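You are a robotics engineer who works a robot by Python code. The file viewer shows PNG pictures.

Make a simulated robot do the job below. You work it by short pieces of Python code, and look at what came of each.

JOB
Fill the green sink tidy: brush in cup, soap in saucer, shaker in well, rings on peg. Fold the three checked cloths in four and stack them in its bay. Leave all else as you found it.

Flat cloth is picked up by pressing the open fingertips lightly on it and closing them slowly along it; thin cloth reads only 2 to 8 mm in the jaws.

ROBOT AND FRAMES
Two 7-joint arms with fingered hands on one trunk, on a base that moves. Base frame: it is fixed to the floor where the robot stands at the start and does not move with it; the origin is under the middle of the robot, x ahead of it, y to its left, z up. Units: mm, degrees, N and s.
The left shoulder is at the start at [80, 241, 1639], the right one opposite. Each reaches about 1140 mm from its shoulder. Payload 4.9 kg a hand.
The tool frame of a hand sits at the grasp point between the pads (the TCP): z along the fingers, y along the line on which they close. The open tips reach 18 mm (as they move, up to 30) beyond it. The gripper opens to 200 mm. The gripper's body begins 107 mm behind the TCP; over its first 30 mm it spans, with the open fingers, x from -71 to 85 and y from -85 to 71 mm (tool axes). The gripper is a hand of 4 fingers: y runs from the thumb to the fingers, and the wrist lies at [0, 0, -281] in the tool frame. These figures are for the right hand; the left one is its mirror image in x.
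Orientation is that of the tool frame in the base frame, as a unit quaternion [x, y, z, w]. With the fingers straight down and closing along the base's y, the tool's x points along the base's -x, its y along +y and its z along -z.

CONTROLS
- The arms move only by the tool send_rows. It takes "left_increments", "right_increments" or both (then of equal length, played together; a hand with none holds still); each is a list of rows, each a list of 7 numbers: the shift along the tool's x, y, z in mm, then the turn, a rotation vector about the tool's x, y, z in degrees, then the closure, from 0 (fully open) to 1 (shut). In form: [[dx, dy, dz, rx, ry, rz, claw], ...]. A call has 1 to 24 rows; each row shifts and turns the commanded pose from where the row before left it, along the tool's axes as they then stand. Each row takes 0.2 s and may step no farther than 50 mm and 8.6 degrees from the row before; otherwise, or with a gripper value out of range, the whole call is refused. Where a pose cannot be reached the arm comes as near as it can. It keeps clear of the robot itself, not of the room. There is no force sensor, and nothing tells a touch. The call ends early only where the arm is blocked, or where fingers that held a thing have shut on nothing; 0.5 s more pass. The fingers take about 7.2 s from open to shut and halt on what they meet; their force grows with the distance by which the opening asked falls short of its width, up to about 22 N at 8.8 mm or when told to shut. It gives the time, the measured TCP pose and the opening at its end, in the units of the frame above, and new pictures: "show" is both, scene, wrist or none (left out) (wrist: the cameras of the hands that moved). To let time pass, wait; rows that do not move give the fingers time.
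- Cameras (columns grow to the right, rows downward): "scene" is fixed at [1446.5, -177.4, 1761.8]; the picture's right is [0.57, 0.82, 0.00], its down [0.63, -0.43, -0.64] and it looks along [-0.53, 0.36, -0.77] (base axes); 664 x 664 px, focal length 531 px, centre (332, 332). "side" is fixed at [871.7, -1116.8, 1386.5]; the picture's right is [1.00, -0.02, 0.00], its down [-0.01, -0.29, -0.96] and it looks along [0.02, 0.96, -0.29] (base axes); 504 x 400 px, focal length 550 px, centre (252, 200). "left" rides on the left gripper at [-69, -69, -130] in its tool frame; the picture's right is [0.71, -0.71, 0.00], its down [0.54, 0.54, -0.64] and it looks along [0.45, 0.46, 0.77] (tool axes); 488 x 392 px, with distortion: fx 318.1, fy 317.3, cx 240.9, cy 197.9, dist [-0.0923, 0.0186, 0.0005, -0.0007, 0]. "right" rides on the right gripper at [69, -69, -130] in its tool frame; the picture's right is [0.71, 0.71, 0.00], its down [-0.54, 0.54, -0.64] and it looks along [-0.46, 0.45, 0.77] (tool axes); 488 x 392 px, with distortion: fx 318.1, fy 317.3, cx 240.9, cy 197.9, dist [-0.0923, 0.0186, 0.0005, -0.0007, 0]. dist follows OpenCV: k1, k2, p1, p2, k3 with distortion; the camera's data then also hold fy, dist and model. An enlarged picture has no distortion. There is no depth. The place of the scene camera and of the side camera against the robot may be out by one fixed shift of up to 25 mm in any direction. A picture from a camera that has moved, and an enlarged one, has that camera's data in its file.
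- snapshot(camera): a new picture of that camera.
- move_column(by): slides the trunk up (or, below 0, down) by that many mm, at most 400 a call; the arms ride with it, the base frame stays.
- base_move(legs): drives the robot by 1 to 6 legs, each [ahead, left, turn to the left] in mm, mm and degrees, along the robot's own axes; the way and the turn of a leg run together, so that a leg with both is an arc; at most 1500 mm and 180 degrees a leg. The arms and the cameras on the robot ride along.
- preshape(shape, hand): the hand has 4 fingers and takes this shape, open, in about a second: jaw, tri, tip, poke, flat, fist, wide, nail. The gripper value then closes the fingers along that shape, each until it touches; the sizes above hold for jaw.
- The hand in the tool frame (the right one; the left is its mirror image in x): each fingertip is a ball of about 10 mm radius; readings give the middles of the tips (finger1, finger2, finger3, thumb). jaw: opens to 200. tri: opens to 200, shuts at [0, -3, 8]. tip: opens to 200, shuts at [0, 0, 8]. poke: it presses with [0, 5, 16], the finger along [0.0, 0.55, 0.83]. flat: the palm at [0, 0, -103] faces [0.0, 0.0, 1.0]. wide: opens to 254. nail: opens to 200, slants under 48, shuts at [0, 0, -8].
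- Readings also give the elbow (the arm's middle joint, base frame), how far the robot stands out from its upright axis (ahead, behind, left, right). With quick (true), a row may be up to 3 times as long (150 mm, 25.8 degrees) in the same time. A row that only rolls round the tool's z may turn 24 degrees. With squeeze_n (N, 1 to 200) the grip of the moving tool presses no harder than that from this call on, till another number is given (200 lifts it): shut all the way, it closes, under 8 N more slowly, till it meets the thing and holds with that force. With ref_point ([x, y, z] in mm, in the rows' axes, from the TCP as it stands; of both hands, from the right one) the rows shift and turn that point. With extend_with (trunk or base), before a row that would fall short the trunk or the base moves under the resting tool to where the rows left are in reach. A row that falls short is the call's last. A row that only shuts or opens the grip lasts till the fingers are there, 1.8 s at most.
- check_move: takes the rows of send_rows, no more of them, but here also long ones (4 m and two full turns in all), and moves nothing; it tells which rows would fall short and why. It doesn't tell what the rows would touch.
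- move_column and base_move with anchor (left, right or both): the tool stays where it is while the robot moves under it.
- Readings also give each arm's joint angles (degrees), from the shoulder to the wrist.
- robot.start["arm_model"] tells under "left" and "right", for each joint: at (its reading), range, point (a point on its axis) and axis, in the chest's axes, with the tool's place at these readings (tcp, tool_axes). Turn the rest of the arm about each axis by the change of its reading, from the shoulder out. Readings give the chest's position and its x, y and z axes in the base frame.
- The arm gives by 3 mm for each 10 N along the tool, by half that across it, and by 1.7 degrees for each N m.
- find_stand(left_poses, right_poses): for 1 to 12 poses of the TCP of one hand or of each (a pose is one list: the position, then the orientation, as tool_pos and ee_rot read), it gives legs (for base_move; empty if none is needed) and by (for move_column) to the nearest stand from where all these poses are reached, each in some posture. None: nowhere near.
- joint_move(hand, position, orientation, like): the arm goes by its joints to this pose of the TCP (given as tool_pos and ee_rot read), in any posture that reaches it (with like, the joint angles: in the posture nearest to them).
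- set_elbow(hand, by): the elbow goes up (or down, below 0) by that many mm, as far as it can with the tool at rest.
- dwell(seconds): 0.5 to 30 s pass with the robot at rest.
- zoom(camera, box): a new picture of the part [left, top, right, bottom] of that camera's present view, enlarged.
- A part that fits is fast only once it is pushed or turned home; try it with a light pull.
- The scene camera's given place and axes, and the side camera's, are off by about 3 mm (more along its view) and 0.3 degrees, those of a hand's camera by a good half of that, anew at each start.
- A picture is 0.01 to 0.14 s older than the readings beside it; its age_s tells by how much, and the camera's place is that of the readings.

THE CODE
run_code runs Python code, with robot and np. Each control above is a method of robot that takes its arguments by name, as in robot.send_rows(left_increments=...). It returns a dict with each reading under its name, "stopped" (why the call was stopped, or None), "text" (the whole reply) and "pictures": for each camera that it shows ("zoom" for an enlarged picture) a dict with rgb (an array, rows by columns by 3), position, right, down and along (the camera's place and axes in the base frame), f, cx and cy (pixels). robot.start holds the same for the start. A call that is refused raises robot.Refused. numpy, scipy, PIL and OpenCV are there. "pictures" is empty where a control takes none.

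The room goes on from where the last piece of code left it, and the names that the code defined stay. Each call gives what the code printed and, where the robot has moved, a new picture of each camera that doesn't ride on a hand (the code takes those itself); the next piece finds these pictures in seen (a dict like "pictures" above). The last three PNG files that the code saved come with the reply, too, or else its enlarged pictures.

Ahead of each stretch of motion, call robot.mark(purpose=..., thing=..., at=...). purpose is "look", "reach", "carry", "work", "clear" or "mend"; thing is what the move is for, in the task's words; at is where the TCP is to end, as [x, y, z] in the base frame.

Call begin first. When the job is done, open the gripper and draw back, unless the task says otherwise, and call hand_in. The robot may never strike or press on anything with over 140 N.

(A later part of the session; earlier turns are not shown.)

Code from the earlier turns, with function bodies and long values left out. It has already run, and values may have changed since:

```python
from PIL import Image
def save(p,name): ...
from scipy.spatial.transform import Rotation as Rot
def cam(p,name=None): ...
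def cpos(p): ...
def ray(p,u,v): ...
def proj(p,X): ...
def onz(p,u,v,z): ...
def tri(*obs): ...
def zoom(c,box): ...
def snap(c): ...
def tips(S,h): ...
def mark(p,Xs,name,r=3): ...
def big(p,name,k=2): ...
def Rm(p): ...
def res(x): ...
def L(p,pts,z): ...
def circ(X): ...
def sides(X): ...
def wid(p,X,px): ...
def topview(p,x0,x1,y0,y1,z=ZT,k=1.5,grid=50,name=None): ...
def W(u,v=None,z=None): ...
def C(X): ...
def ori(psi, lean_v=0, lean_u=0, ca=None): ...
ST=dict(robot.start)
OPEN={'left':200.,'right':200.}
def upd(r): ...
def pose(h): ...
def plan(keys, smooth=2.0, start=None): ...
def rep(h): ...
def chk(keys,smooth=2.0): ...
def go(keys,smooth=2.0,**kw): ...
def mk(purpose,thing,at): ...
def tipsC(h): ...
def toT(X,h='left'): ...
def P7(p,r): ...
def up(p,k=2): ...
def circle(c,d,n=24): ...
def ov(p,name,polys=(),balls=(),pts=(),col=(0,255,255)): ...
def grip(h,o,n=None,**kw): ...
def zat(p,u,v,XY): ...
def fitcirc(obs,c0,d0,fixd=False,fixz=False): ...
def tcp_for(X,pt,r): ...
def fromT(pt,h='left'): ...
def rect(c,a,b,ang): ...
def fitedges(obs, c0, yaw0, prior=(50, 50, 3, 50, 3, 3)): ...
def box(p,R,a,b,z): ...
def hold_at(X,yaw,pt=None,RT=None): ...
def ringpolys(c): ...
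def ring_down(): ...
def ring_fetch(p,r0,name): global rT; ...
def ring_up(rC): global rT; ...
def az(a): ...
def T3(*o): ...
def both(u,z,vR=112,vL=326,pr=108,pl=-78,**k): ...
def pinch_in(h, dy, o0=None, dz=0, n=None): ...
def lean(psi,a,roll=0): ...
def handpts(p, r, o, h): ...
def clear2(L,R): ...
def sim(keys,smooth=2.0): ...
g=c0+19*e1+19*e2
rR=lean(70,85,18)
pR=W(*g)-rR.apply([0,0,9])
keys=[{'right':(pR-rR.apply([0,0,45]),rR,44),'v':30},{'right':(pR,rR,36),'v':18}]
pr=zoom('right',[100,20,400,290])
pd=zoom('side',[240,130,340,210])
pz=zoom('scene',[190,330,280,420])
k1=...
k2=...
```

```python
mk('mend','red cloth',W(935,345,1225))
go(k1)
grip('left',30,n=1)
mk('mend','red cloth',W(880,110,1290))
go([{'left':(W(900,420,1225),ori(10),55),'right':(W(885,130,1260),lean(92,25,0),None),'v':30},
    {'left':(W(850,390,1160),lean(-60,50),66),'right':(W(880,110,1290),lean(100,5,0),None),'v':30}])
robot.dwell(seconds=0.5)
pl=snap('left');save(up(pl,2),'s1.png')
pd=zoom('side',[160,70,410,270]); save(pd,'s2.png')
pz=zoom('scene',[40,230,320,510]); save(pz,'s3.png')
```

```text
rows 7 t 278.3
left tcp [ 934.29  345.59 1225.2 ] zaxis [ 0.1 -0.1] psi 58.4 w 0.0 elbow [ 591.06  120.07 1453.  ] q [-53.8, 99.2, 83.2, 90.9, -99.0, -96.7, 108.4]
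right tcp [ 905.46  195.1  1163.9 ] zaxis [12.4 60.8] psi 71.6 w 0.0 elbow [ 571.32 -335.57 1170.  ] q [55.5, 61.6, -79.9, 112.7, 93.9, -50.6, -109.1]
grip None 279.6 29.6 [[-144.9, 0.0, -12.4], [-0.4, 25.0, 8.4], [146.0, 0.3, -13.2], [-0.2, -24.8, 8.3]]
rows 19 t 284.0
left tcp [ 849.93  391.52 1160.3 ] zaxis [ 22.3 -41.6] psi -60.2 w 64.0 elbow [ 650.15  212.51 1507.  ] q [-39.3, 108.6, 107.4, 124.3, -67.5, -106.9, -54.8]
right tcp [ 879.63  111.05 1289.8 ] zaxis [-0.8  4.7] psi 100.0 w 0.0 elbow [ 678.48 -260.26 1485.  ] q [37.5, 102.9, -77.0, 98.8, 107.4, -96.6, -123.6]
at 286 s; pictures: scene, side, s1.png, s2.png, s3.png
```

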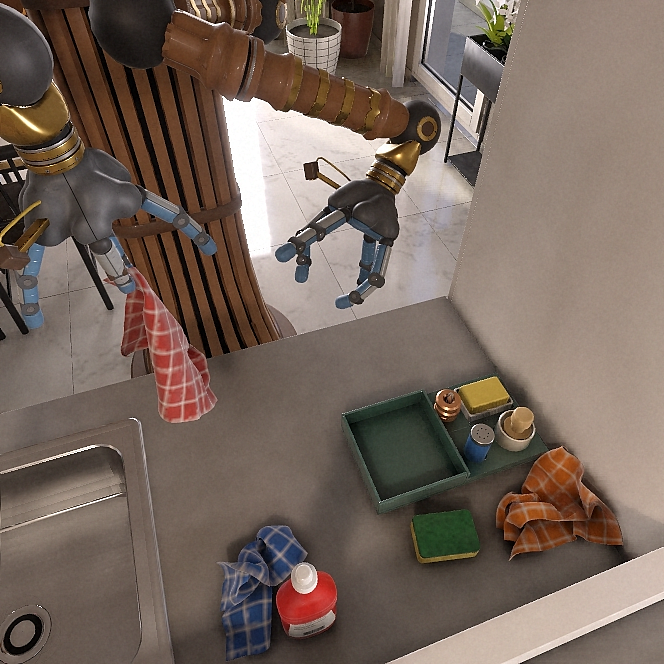

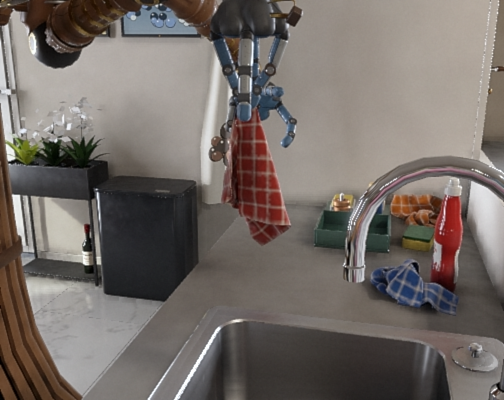

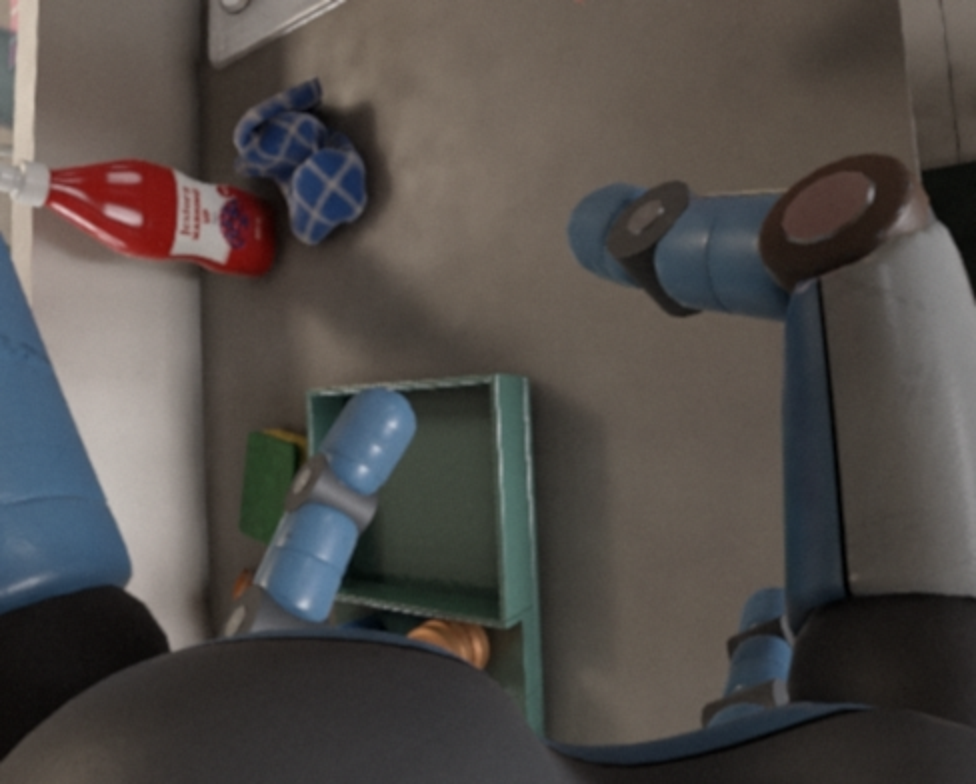

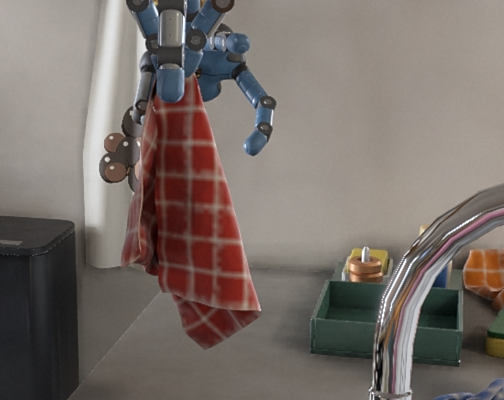

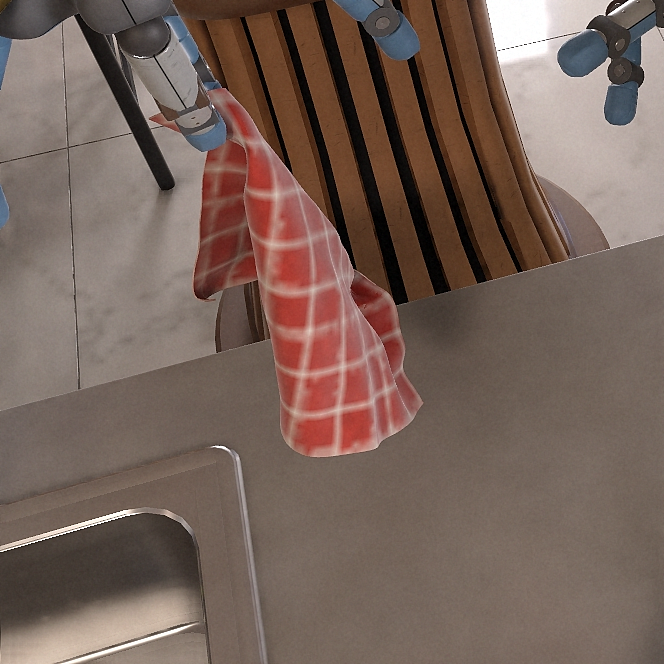

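```python
pr=zoom('right',[100,40,400,280]);save(pr,'s1.png')
pd=zoom('side',[180,140,320,252]); save(pd,'s2.png')
pz=zoom('scene',[100,270,260,430]); save(pz,'s3.png')
```

```text
at 286 s; pictures: s1.png, s2.png, s3.png
```

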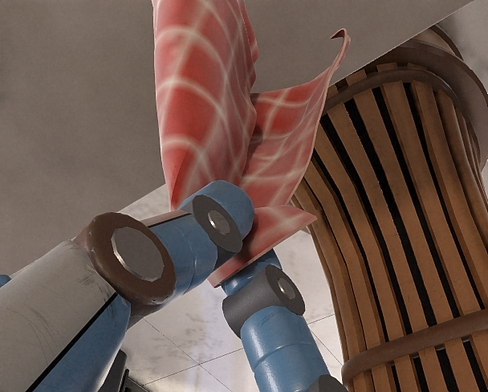

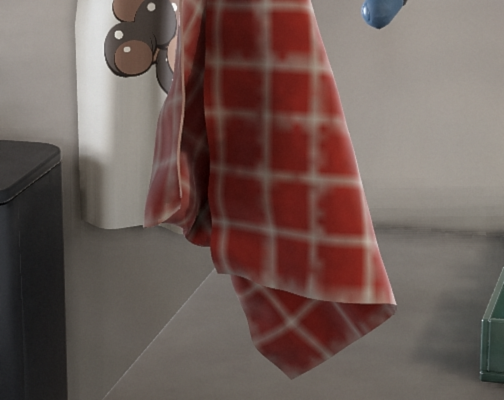

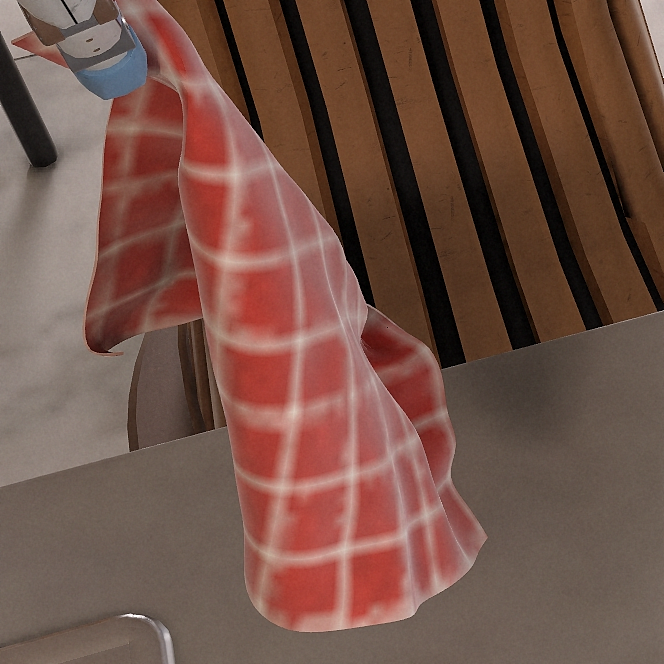

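```python
D0=T3((pd,146,226),(pz,88,345))
D1=T3((pd,182,232),(pz,122,355),(pr,332,38))
A0=T3((pd,293,380),(pz,486,540))
print(C(pose('right')[0]))
pr3=zoom('right',[230,20,350,116]);save(pr3,'s1.png')
pd3=zoom('side',[205,170,265,218]); save(pd3,'s2.png')
pz3=zoom('scene',[105,295,175,365]); save(pz3,'s3.png')
```

```text
[ 838.55   57.04 1105.18] [0.9, 0.9]
[ 850.13   69.2  1102.42] [5.6, 4.6, 1.1]
[888.21 178.91 980.34] [0.3, 0.3]
[ 879.63  111.05 1289.8 ]
at 286 s; pictures: s1.png, s2.png, s3.png
```

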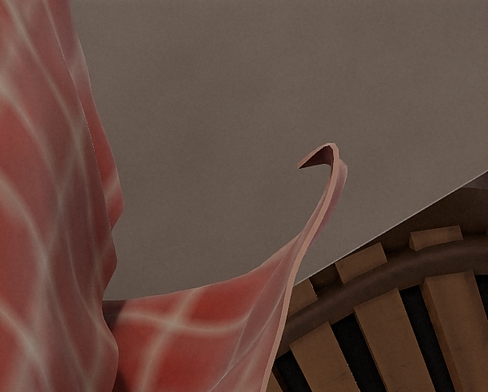

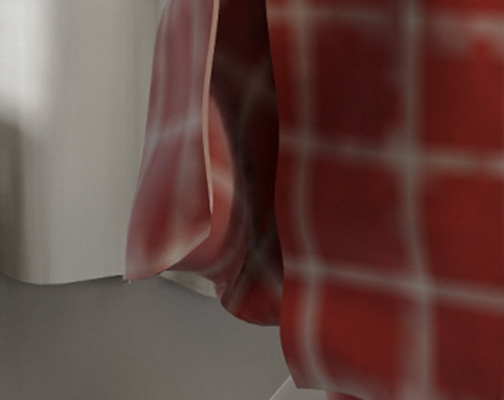

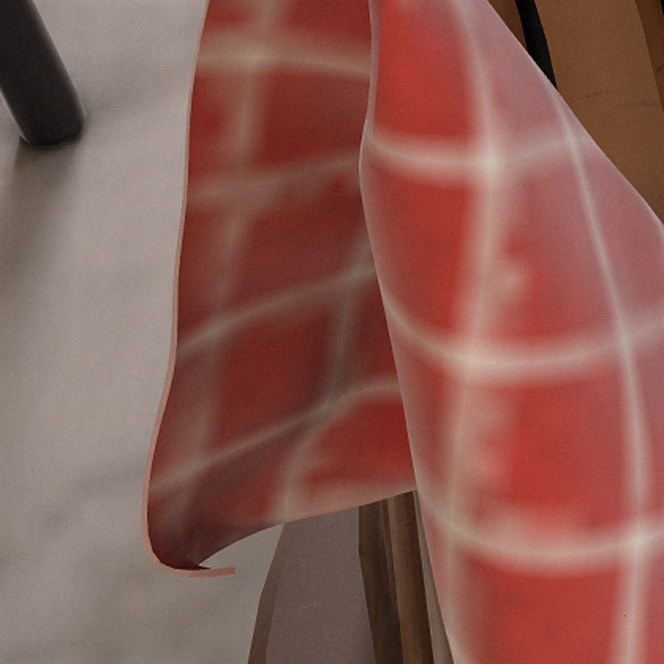

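```python
def rollgo(h,deg,n,other=None):
    # hand h rolls about its own z (smooth), the other hand follows keys in the same rows
    s=np.linspace(0,1,n+1);s=s*s*(3-2*s);d=np.diff(s)*deg
    rows={h:[[0,0,0,0,0,float(a),1-OPEN[h]/200] for a in d]}
    if other:
        k=dict(other[0],n=n-2-1e-3);ro,_,_=plan([k]);oh=[x for x in ro][0]
        assert len(ro[oh])==n,len(ro[oh]);rows[oh]=ro[oh]
    r=upd(robot.send_rows(**{a+'_increments':v for a,v in rows.items()}))
    for a in rows: OPEN[a]=200*(1-rows[a][-1][6]);rep(a)
    print(r['stopped'],ST['clock']);return r
mk('mend','red cloth',W(880,275,1165))
rollgo('right',172,13,[{'left':(W(875,290,1165),lean(-62,55),56)}])
robot.dwell(seconds=0.5)
pl=snap('left');save(up(pl,2),'s1.png')
pd=zoom('side',[180,100,340,228]); save(pd,'s2.png')
pz=zoom('scene',[90,240,290,440]); save(pz,'s3.png')
```

```text
right tcp [ 879.81  110.37 1289.8 ] zaxis [-0.9  5.1] psi -71.6 w 0.0 elbow [ 663.92 -260.02 1526.  ] q [38.8, 109.0, -82.4, 98.6, 112.9, -90.2, 45.4]
left tcp [ 874.86  289.19 1164.6 ] zaxis [ 22.7 -46. ] psi -61.8 w 55.4 elbow [ 608.27  164.02 1522.  ] q [-47.9, 111.1, 111.5, 123.3, -59.7, -102.2, -49.3]
None 289.0
at 291 s; pictures: scene, side, s1.png, s2.png, s3.png
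```

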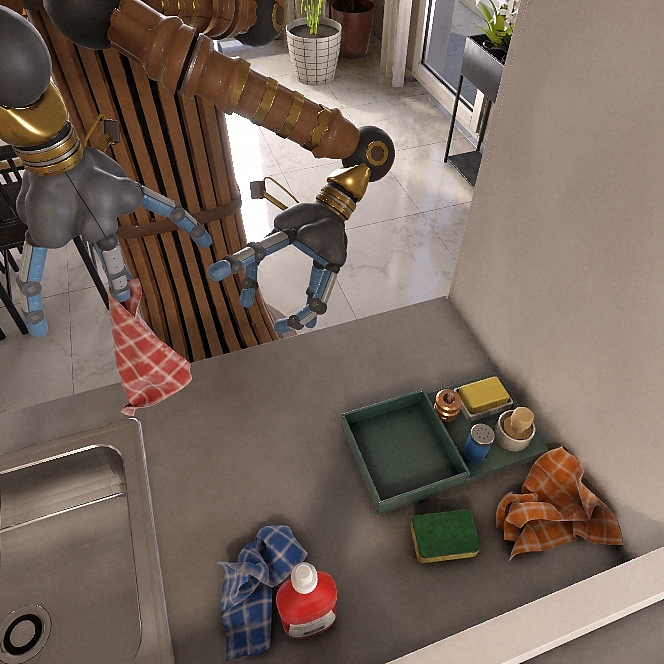

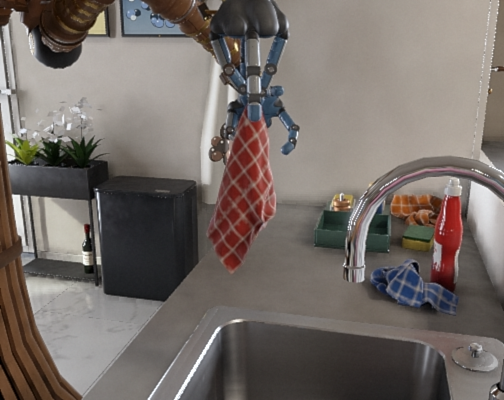

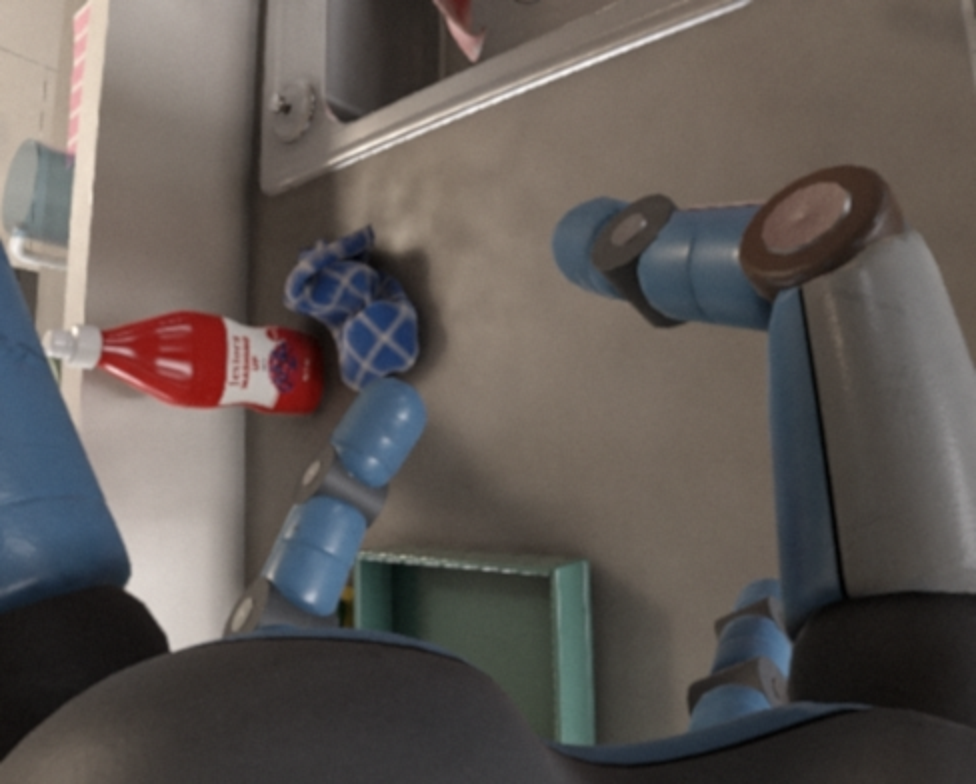

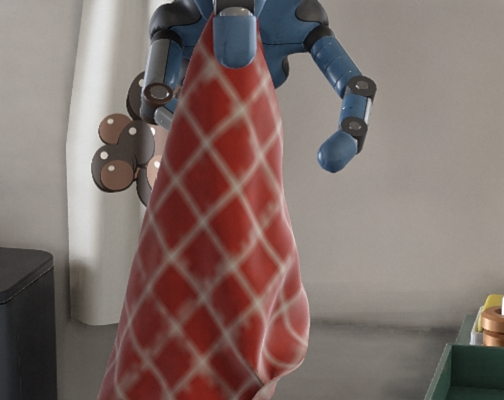

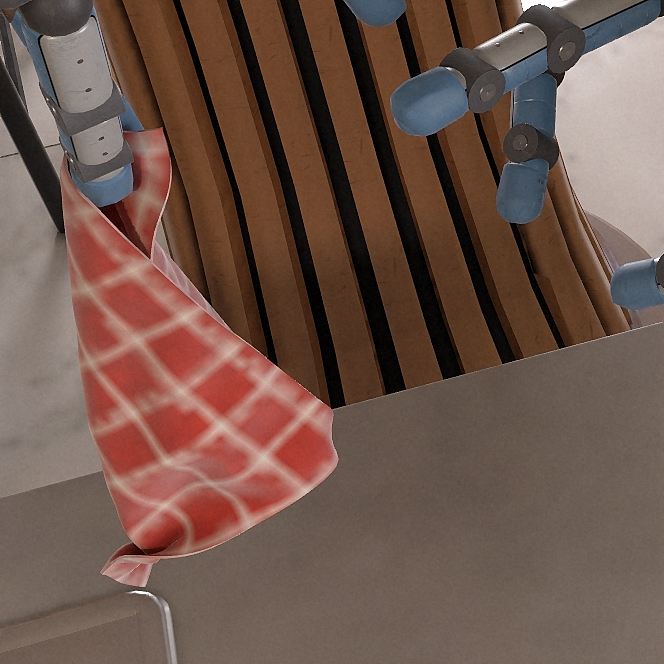

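```python
pl=zoom('left',[190,0,290,80]);save(pl,'s1.png')
pd=zoom('side',[235,175,305,231]); save(pd,'s2.png')
pz=zoom('scene',[150,335,210,395]); save(pz,'s3.png')
```

```text
at 292 s; pictures: s1.png, s2.png, s3.png
```

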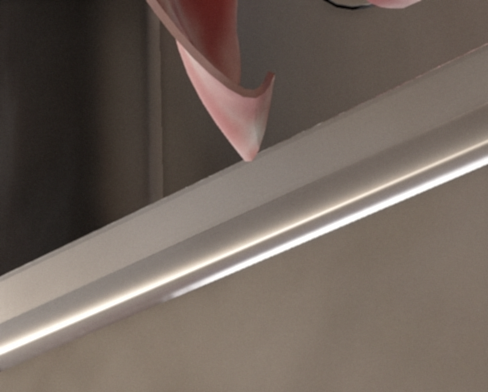

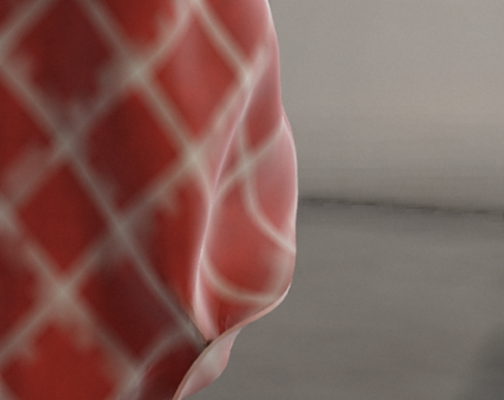

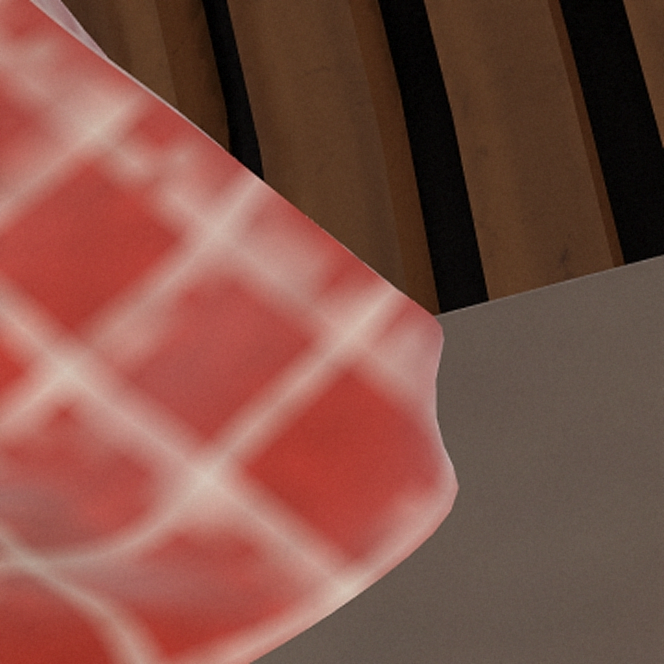

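```python
d1=T3((pl,250,95),(pz,442,325))
d2=T3((pl,250,160),(pz,457,490))
d3=T3((pl,150,0),(pz,260,178))
d4=T3((pl,178,42),(pz,340,608))
d5=T3((pd,243,152),(pz,20,560))
print(np.linalg.norm(d1-d2))
```

```text
[ 904.16  156.62 1116.51] [0.2, 0.2]
[ 917.6   152.22 1097.34] [0.2, 0.2]
[ 901.58  147.21 1144.22] [9.6, 9.6]
[ 931.12  130.69 1100.6 ] [4.3, 4.3]
[ 920.39   95.99 1112.39] [0.7, 0.7]
23.825712100270046
at 292 s; pictures: none, as the robot has not moved
```

```python
g=np.array([911.7,138.5,1111.3]);rL=lean(-64,55,0);pL=W(*g)-rL.apply([0,0,10])
keys=[{'left':(W(893,205,1135),rL,50),'v':32},{'left':(pL,rL,36),'v':18}]
sim(keys)
mk('mend','red cloth',pL)
go(keys)
pl=zoom('left',[100,20,400,290]);ov(pl,'s1.png',pts=[W(*g),W(*d1),W(*d2)])
pz=zoom('scene',[130,310,230,410]); ov(pz,'s3.png',pts=[W(*g)])
```

```text
gap [37, 34, 34, 21, 17, 19, 26, 27, 27] lowest [ 994. 1263.]
rows 9 t 294.4
left tcp [ 907.64  145.99 1118.  ] zaxis [ 20.9 -47.7] psi -64.1 w 33.9 elbow [ 555.53   98.13 1485.  ] q [-58.7, 106.5, 116.5, 115.0, -47.9, -92.1, -39.8]
at 295 s; pictures: scene, side, s1.png, s3.png
```

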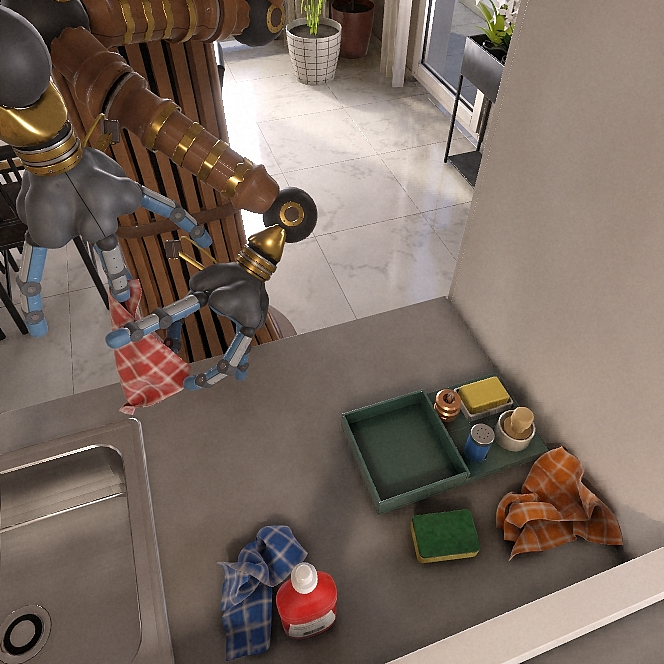

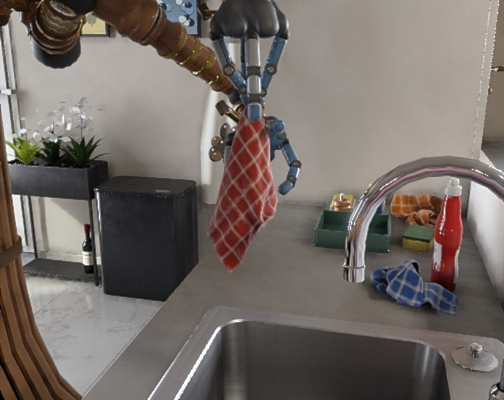

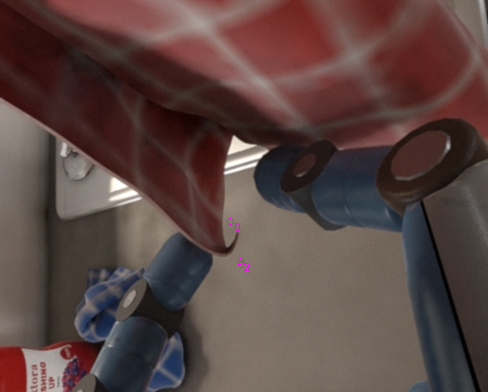

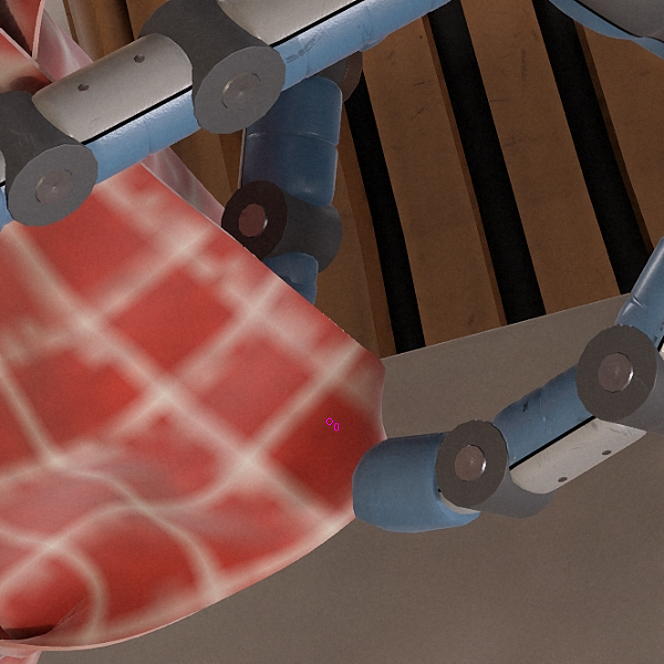

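```python
grip('left',0,n=1)
pl=zoom('left',[100,20,400,290]);save(pl,'s1.png')
pz=zoom('scene',[130,310,230,410]); save(pz,'s3.png')
keys=[{'left':(W(880,225,1150),lean(-68,42),None),'right':(W(860,85,1270),lean(-60,0),None),'v':25},
      {'left':(W(850,290,1190),lean(-74,25),None),'right':(W(840,105,1240),lean(-30,0),None),'v':25}]
sim(keys)
```

```text
grip None 298.6 0.0 [[-133.2, -0.8, -2.5], [0.4, 10.1, 13.1], [133.6, -0.6, -2.0], [-0.2, -6.7, 11.5]]
gap [26, 7, -17, -4, 22, 42, 39, 33, 29, 28] lowest [1010. 1222.]
at 299 s; pictures: scene, side, s1.png, s3.png
```

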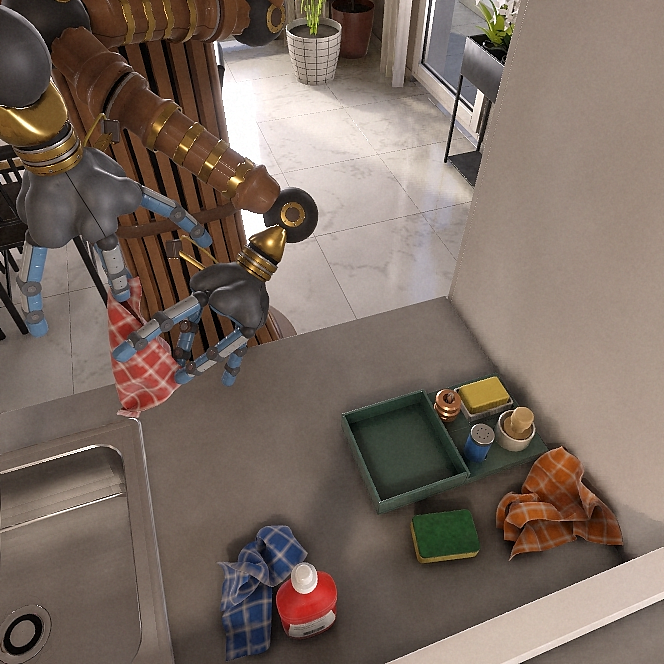

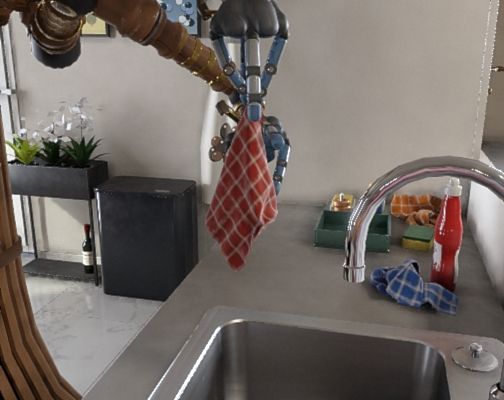

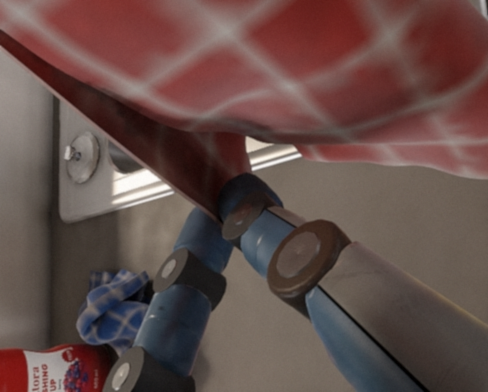

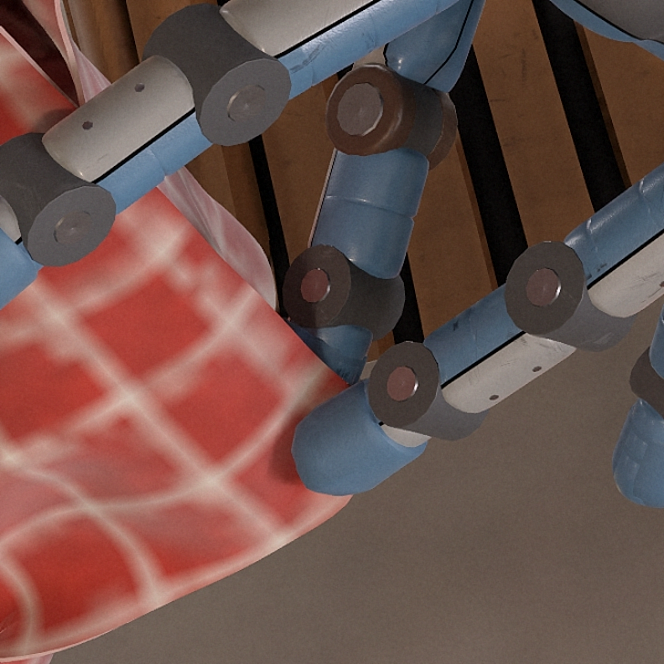

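```python
def pinchdist(keys,smooth=2.0):
    rows,_,_=plan(keys,smooth);cur={h:[*pose(h)] for h in('left','right')};out=[]
    for i in range(len(next(iter(rows.values())))):
        for h in rows:
            w=rows[h][i];p,r=cur[h];cur[h]=[p+r.apply(w[:3]),r*Rot.from_rotvec(np.radians(w[3:6]))]
        out.append(np.linalg.norm((cur['left'][0]+cur['left'][1].apply([0,0,11]))-(cur['right'][0]+cur['right'][1].apply([0,0,11]))))
    print('dist',np.round(out).astype(int).tolist())
keys=[{'left':(W(890,205,1132),lean(-66,60),None),'right':(W(868,110,1280),ori(-55),None),'v':25},
      {'left':(W(868,222,1122),lean(-70,62),None),'right':(W(850,110,1262),ori(20),None),'v':25},
      {'left':(W(850,240,1112),lean(-72,62),None),'right':(W(835,110,1245),ori(100),None),'v':25},
      {'left':(W(835,300,1160),lean(-72,35),None),'right':(W(825,110,1220),ori(108),None),'v':25},
      {'left':(W(820,312,1195),ori(-76),None),'right':(W(820,112,1195),ori(108),None),'v':25}]
sim(keys);pinchdist(keys);chk(keys)
```

```text
gap [29, 9, 2, 17, 33, 43, 43, 44, 44, 45, 47, 48, 49, 51, 44, 38, 32, 24, 16, 10, 9, 14, 20, 24, 32, 40, 43, 41, 37, 34, 32, 31] lowest [ 997. 1177.]
dist [172, 169, 168, 168, 169, 169, 169, 169, 169, 170, 170, 170, 170, 171, 171, 172, 172, 173, 174, 174, 175, 176, 176, 176, 180, 187, 192, 193, 195, 197, 199, 200]
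rows 32
every row is in reach
left fingertips at the last pose, as now bent (base frame): [[872.0, -27.0, 1191.0], [884.0, 85.0, 1184.0], [877.0, 209.0, 1192.0], [867.0, 88.0, 1185.0]]
right fingertips at the last pose, as now bent (base frame): [[827.0, -221.0, 1189.0], [813.0, -93.0, 1184.0], [815.0, 10.0, 1188.0], [821.0, -105.0, 1188.0]]
at 302 s; pictures: scene, side
```

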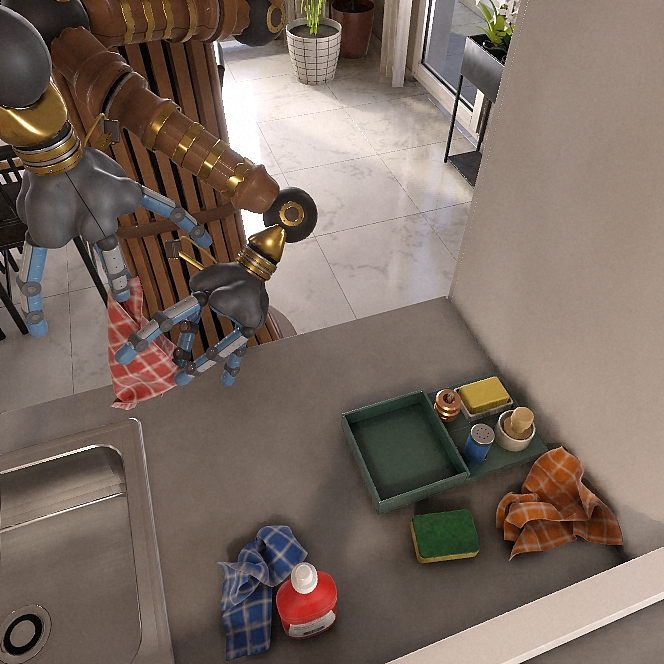

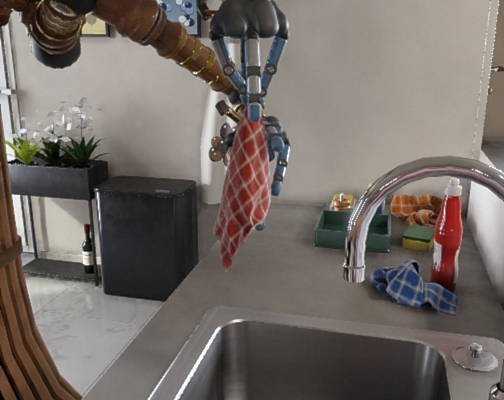

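```python
keys=[{'left':(W(912,190,1122),lean(-65,58),None),'right':(W(872,110,1283),ori(-42),None),'v':25},
      {'left':(W(875,218,1118),lean(-70,62),None),'right':(W(855,110,1268),ori(25),None),'v':25},
      {'left':(W(848,230,1100),lean(-74,62),None),'right':(W(835,110,1252),ori(100),None),'v':25},
      {'left':(W(838,295,1150),lean(-72,38),None),'right':(W(825,110,1222),ori(108),None),'v':25},
      {'left':(W(820,312,1195),ori(-76),None),'right':(W(820,112,1195),ori(108),None),'v':25}]
sim(keys);pinchdist(keys)
```

```text
gap [30, 17, 5, 10, 27, 45, 60, 58, 56, 55, 54, 54, 54, 53, 49, 46, 41, 34, 30, 26, 26, 30, 30, 28, 34, 42, 44, 41, 38, 35, 32, 31] lowest [ 986. 1177.]
dist [173, 173, 174, 175, 176, 176, 176, 176, 176, 176, 176, 176, 176, 177, 178, 178, 179, 180, 181, 182, 182, 183, 182, 180, 183, 188, 191, 192, 193, 196, 199, 200]
at 302 s; pictures: none, as the robot has not moved
```

```python
keys=[{'left':(W(912,156,1116),lean(-64,56),None),'right':(W(874,110,1288),ori(-45),None),'v':25},
      {'left':(W(903,200,1120),lean(-66,59),None),'right':(W(866,110,1280),ori(-15),None),'v':25}]+keys[1:]
sim(keys);pinchdist(keys)
rows,_,_=plan(keys);cur={h:[*pose(h),0] for h in rows};gm=1e9
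for i in range(len(rows['left'])):
    for h in rows:
        w=rows[h][i];p,r,_=cur[h];cur[h]=[p+r.apply(w[:3]),r*Rot.from_rotvec(np.radians(w[3:6])),0]
    gm=min(gm,clear2(cur['left'],cur['right'])[0])
if gm>20:
    mk('mend','red cloth',W(820,312,1195))
    go(keys)
    robot.dwell(seconds=0.5)
    pd=zoom('side',[150,110,350,270]); save(pd,'s2.png')
    pz=zoom('scene',[60,230,320,490]); save(pz,'s3.png')
```

```text
gap [29, 24, 14, 11, 16, 31, 54, 63, 62, 59, 57, 55, 54, 53, 49, 46, 41, 34, 30, 26, 26, 30, 30, 28, 34, 42, 44, 41, 38, 35, 32, 31] lowest [ 986. 1177.]
dist [174, 174, 175, 176, 176, 176, 177, 178, 179, 178, 177, 177, 177, 177, 178, 178, 179, 180, 181, 182, 182, 183, 182, 180, 183, 188, 191, 192, 193, 196, 199, 200]
at 302 s; pictures: none, as the robot has not moved
```

```python
mk('mend','red cloth',W(820,312,1195))
go(keys)
robot.dwell(seconds=0.5)
pd=zoom('side',[150,110,350,270]); save(pd,'s2.png')
pz=zoom('scene',[60,230,320,490]); save(pz,'s3.png')
```

```text
rows 32 t 309.2
left tcp [ 821.9   311.44 1197.2 ] zaxis [-0.2 -0. ] psi -76.5 w 0.0 elbow [ 496.32   56.38 1472.  ] q [-68.7, 102.1, 85.6, 111.0, -102.6, -89.8, -31.0]
right tcp [ 819.78  111.47 1194.9 ] zaxis [-0.2 -0.1] psi 107.8 w 0.0 elbow [ 683.78 -272.3  1428.  ] q [38.5, 95.9, -81.0, 112.5, 98.9, -96.3, -120.9]
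at 310 s; pictures: scene, side, s2.png, s3.png
```

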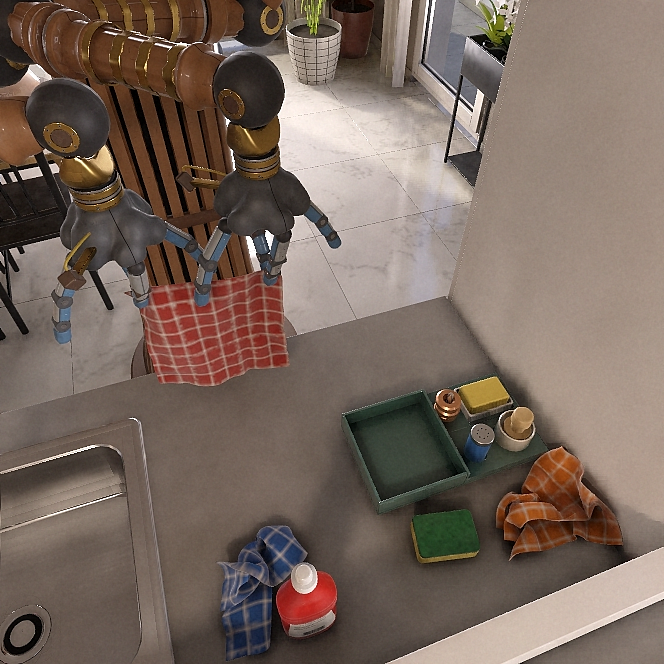

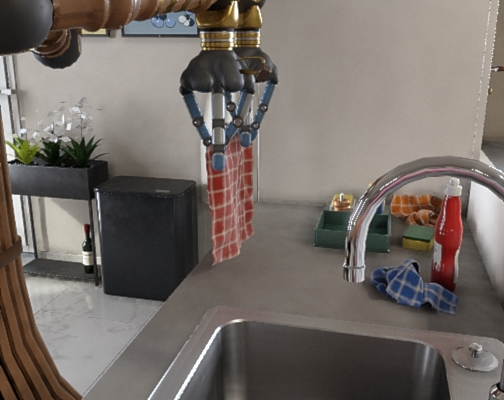

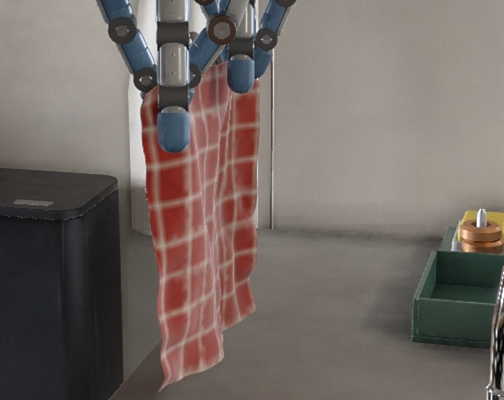

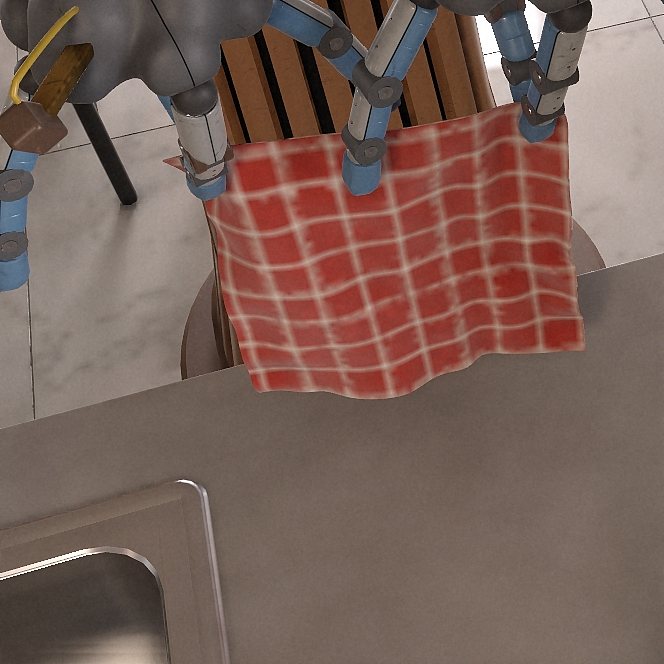

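```python
kw=dict(vR=94,vL=297,pr=108,pl=-76)
keys=[both(822,1152,**kw,v=30),both(890,1112,**kw,v=30),both(975,1048,**kw,v=30),both(1030,1005,**kw,v=25)]
sim(keys)
mk('work','red cloth',W(1030,297,1005))
go(keys)
pd=zoom('side',[200,170,360,298]); save(pd,'s2.png')
pz=zoom('scene',[110,330,330,550]); save(pz,'s3.png')
pl=snap('left');pr=snap('right')
Image.fromarray(np.hstack([pl['rgb'],pr['rgb']])).save('s1.png')
```

```text
gap [32, 32, 32, 32, 32, 32, 32, 32, 32, 32, 32, 32, 32] lowest [987. 987.]
rows 13 t 313.4
left tcp [1030.19  297.57 1004.8 ] zaxis [-0.1  0.3] psi -75.9 w 0.0 elbow [ 639.32  164.06 1350.  ] q [-45.2, 87.4, 98.3, 68.3, -90.8, -81.1, -11.0]
right tcp [1030.45   94.52 1005.9 ] zaxis [ 0.2 -0.3] psi 108.2 w 0.0 elbow [ 725.22 -183.55 1328.  ] q [25.9, 84.2, -93.3, 72.8, 84.8, -85.2, -149.0]
at 313 s; pictures: scene, side, s2.png, s3.png, s1.png
```

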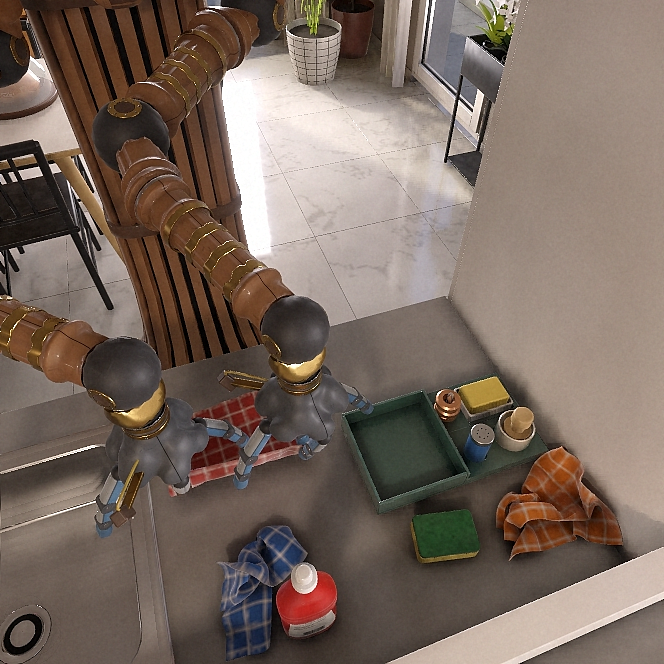

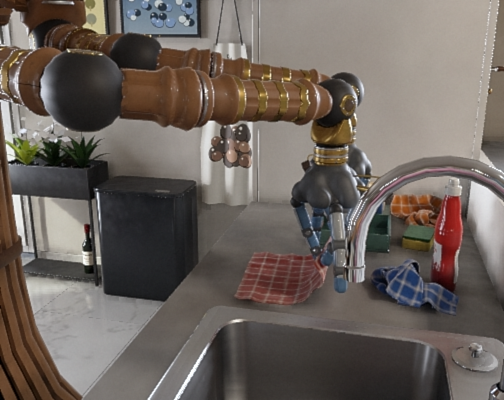

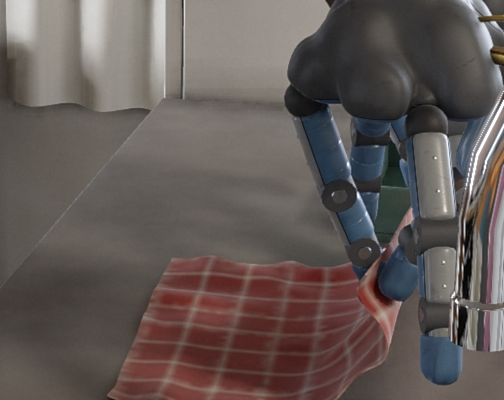

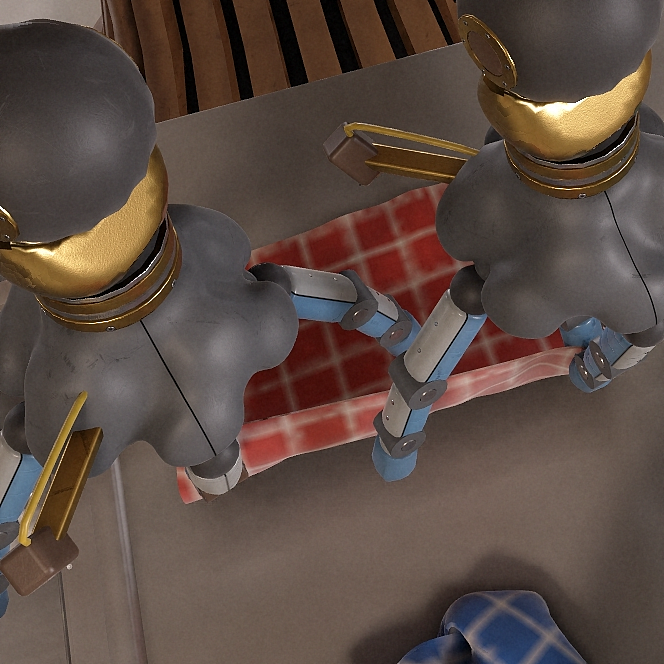

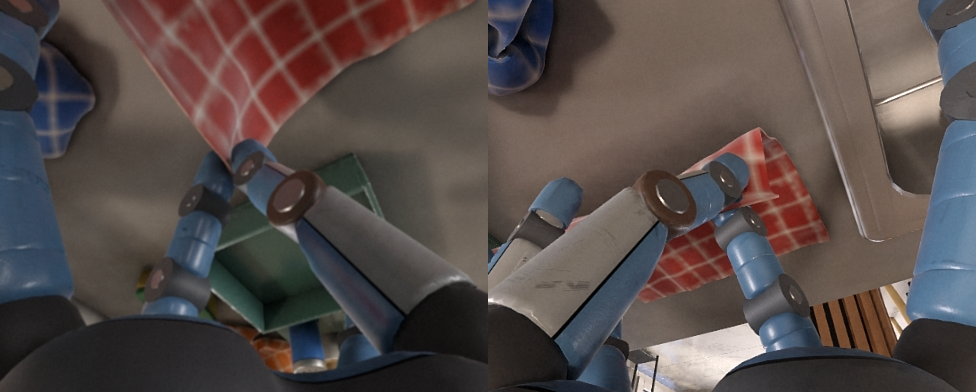

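```python
pd=zoom('side',[220,235,340,331])
pr=zoom('right',[200,90,380,270]); pl=zoom('left',[180,80,320,220])
save(pd,'s1.png');save(pr,'s2.png');save(pl,'s3.png')
```

```text
at 313 s; pictures: s1.png, s2.png, s3.png
```

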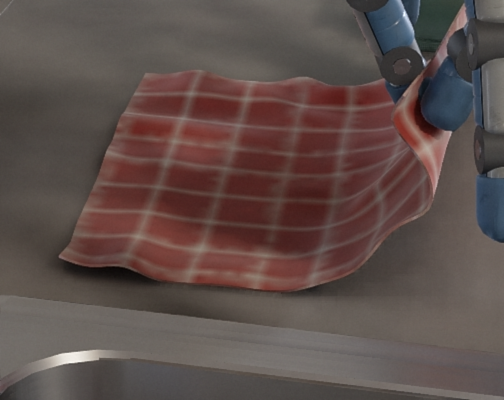

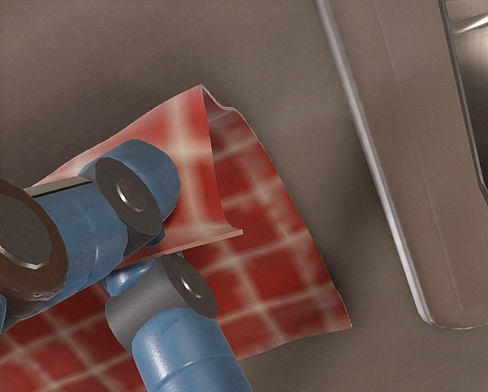

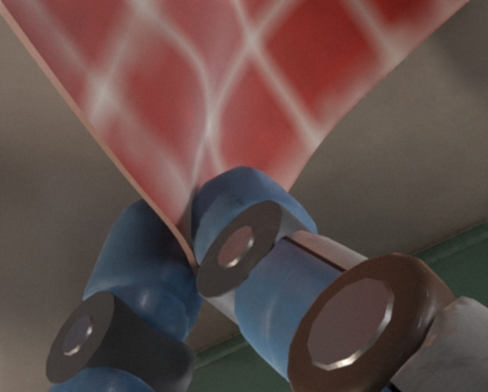

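```python
fR=T3((pd,58,257),(pr,351,328))
fL=C(onz(pd,144,73,914));print(fL,np.linalg.norm(fL-fR))
print([np.round(C(onz(pz,*a,913)),1) for a in[(250,248),(350,210),(445,184)]])
print([np.round(C(onz(pd,*a,913)),1) for a in[(150,282),(300,291),(200,71),(310,79),(380,82)]])
cR=T3((pr,243,232),(pd,392,117))
print(tipsC('right'),tipsC('left'))
pz=zoom('scene',[150,455,210,515]);save(pz,'s1.png')
pz2=zoom('scene',[270,425,330,485]);save(pz2,'s2.png')
```

```text
[860.01  65.96 918.32] [0.7, 0.7]
[843.3  301.54 914.  ] 236.21928124616863
[array([853. , 128.9, 913. ]), array([846. , 193.1, 913. ]), array([846.6, 254.4, 913. ])]
[array([904.8,  61.5, 913. ]), array([971.9,  70. , 913. ]), array([872.2, 314.7, 913. ]), array([933.6, 318.7, 913. ]), array([971.7, 324.2, 913. ])]
[1008.     75.1  1000.49] [1.8, 1.8]
[[1067.03  -16.44 1000.77]
 [1018.99  105.42  994.8 ]
 [ 994.35  203.78  999.44]
 [1029.49   93.96  999.5 ]] [[1057.97  186.22  997.95]
 [1040.72  293.38  993.06]
 [1000.8   414.87 1000.68]
 [1026.53  296.51  994.1 ]]
at 313 s; pictures: s1.png, s2.png
```

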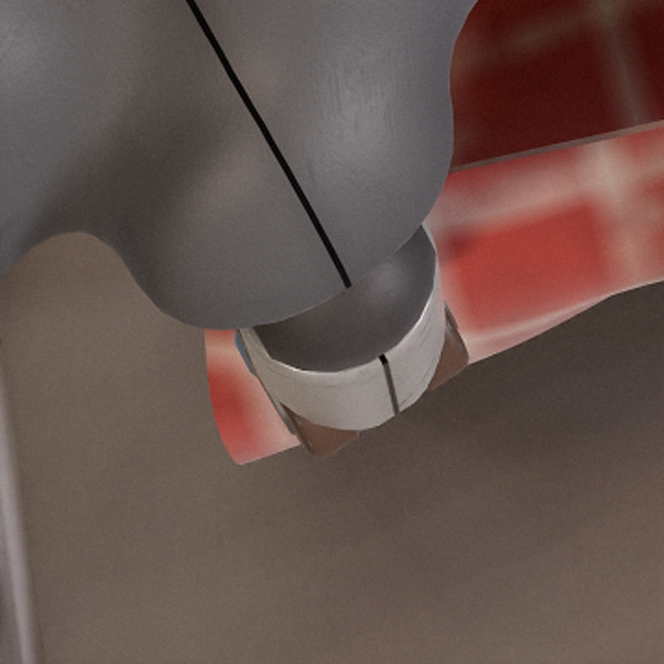

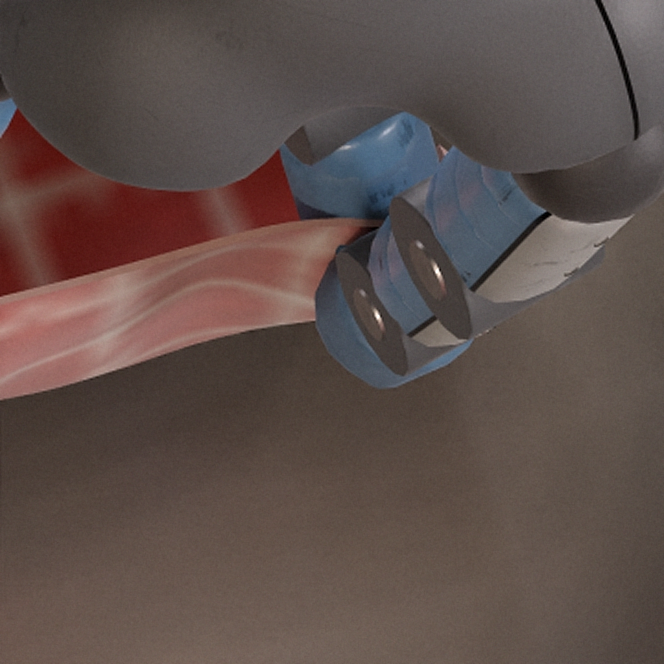

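```python
def two(uR,vR,uL,vL,z,oR=None,oL=None,pr=108,pl=-76,**k): return dict({'right':(W(uR,vR,z),ori(pr),oR),'left':(W(uL,vL,z),ori(pl),oL)},**k)
keys=[two(992,92,988,296,1010,v=25),two(944,89,935,294,997,v=25,pl=-74),two(905,87,893,292,965,v=20,pl=-72),two(884,86,871,292,938,v=12,pl=-72)]
sim(keys)
mk('work','red cloth',W(871,292,938))
go(keys)
pd=zoom('side',[200,215,340,327]); save(pd,'s2.png')
pz=zoom('scene',[130,350,330,550]); save(pz,'s3.png')
pl=zoom('left',[100,20,400,290]);pr=zoom('right',[100,20,400,290])
Image.fromarray(np.hstack([pl['rgb'],pr['rgb']])).save('s1.png')
```

```text
gap [32, 31, 29, 28, 28, 28, 28, 28, 28, 28, 28, 28] lowest [920. 920.]
rows 12 t 316.1
left tcp [871.3  291.65 938.4 ] zaxis [ 0.4 -0.1] psi -72.1 w 0.0 elbow [ 535.15   69.89 1326.  ] q [-63.2, 85.1, 105.2, 99.9, -81.8, -75.7, -22.5]
right tcp [884.35  85.71 937.8 ] zaxis [-0.2 -0. ] psi 108.2 w 0.0 elbow [ 681.26 -266.77 1288.  ] q [38.1, 79.7, -100.5, 100.7, 77.7, -82.0, -131.8]
at 316 s; pictures: scene, side, s2.png, s3.png, s1.png
```

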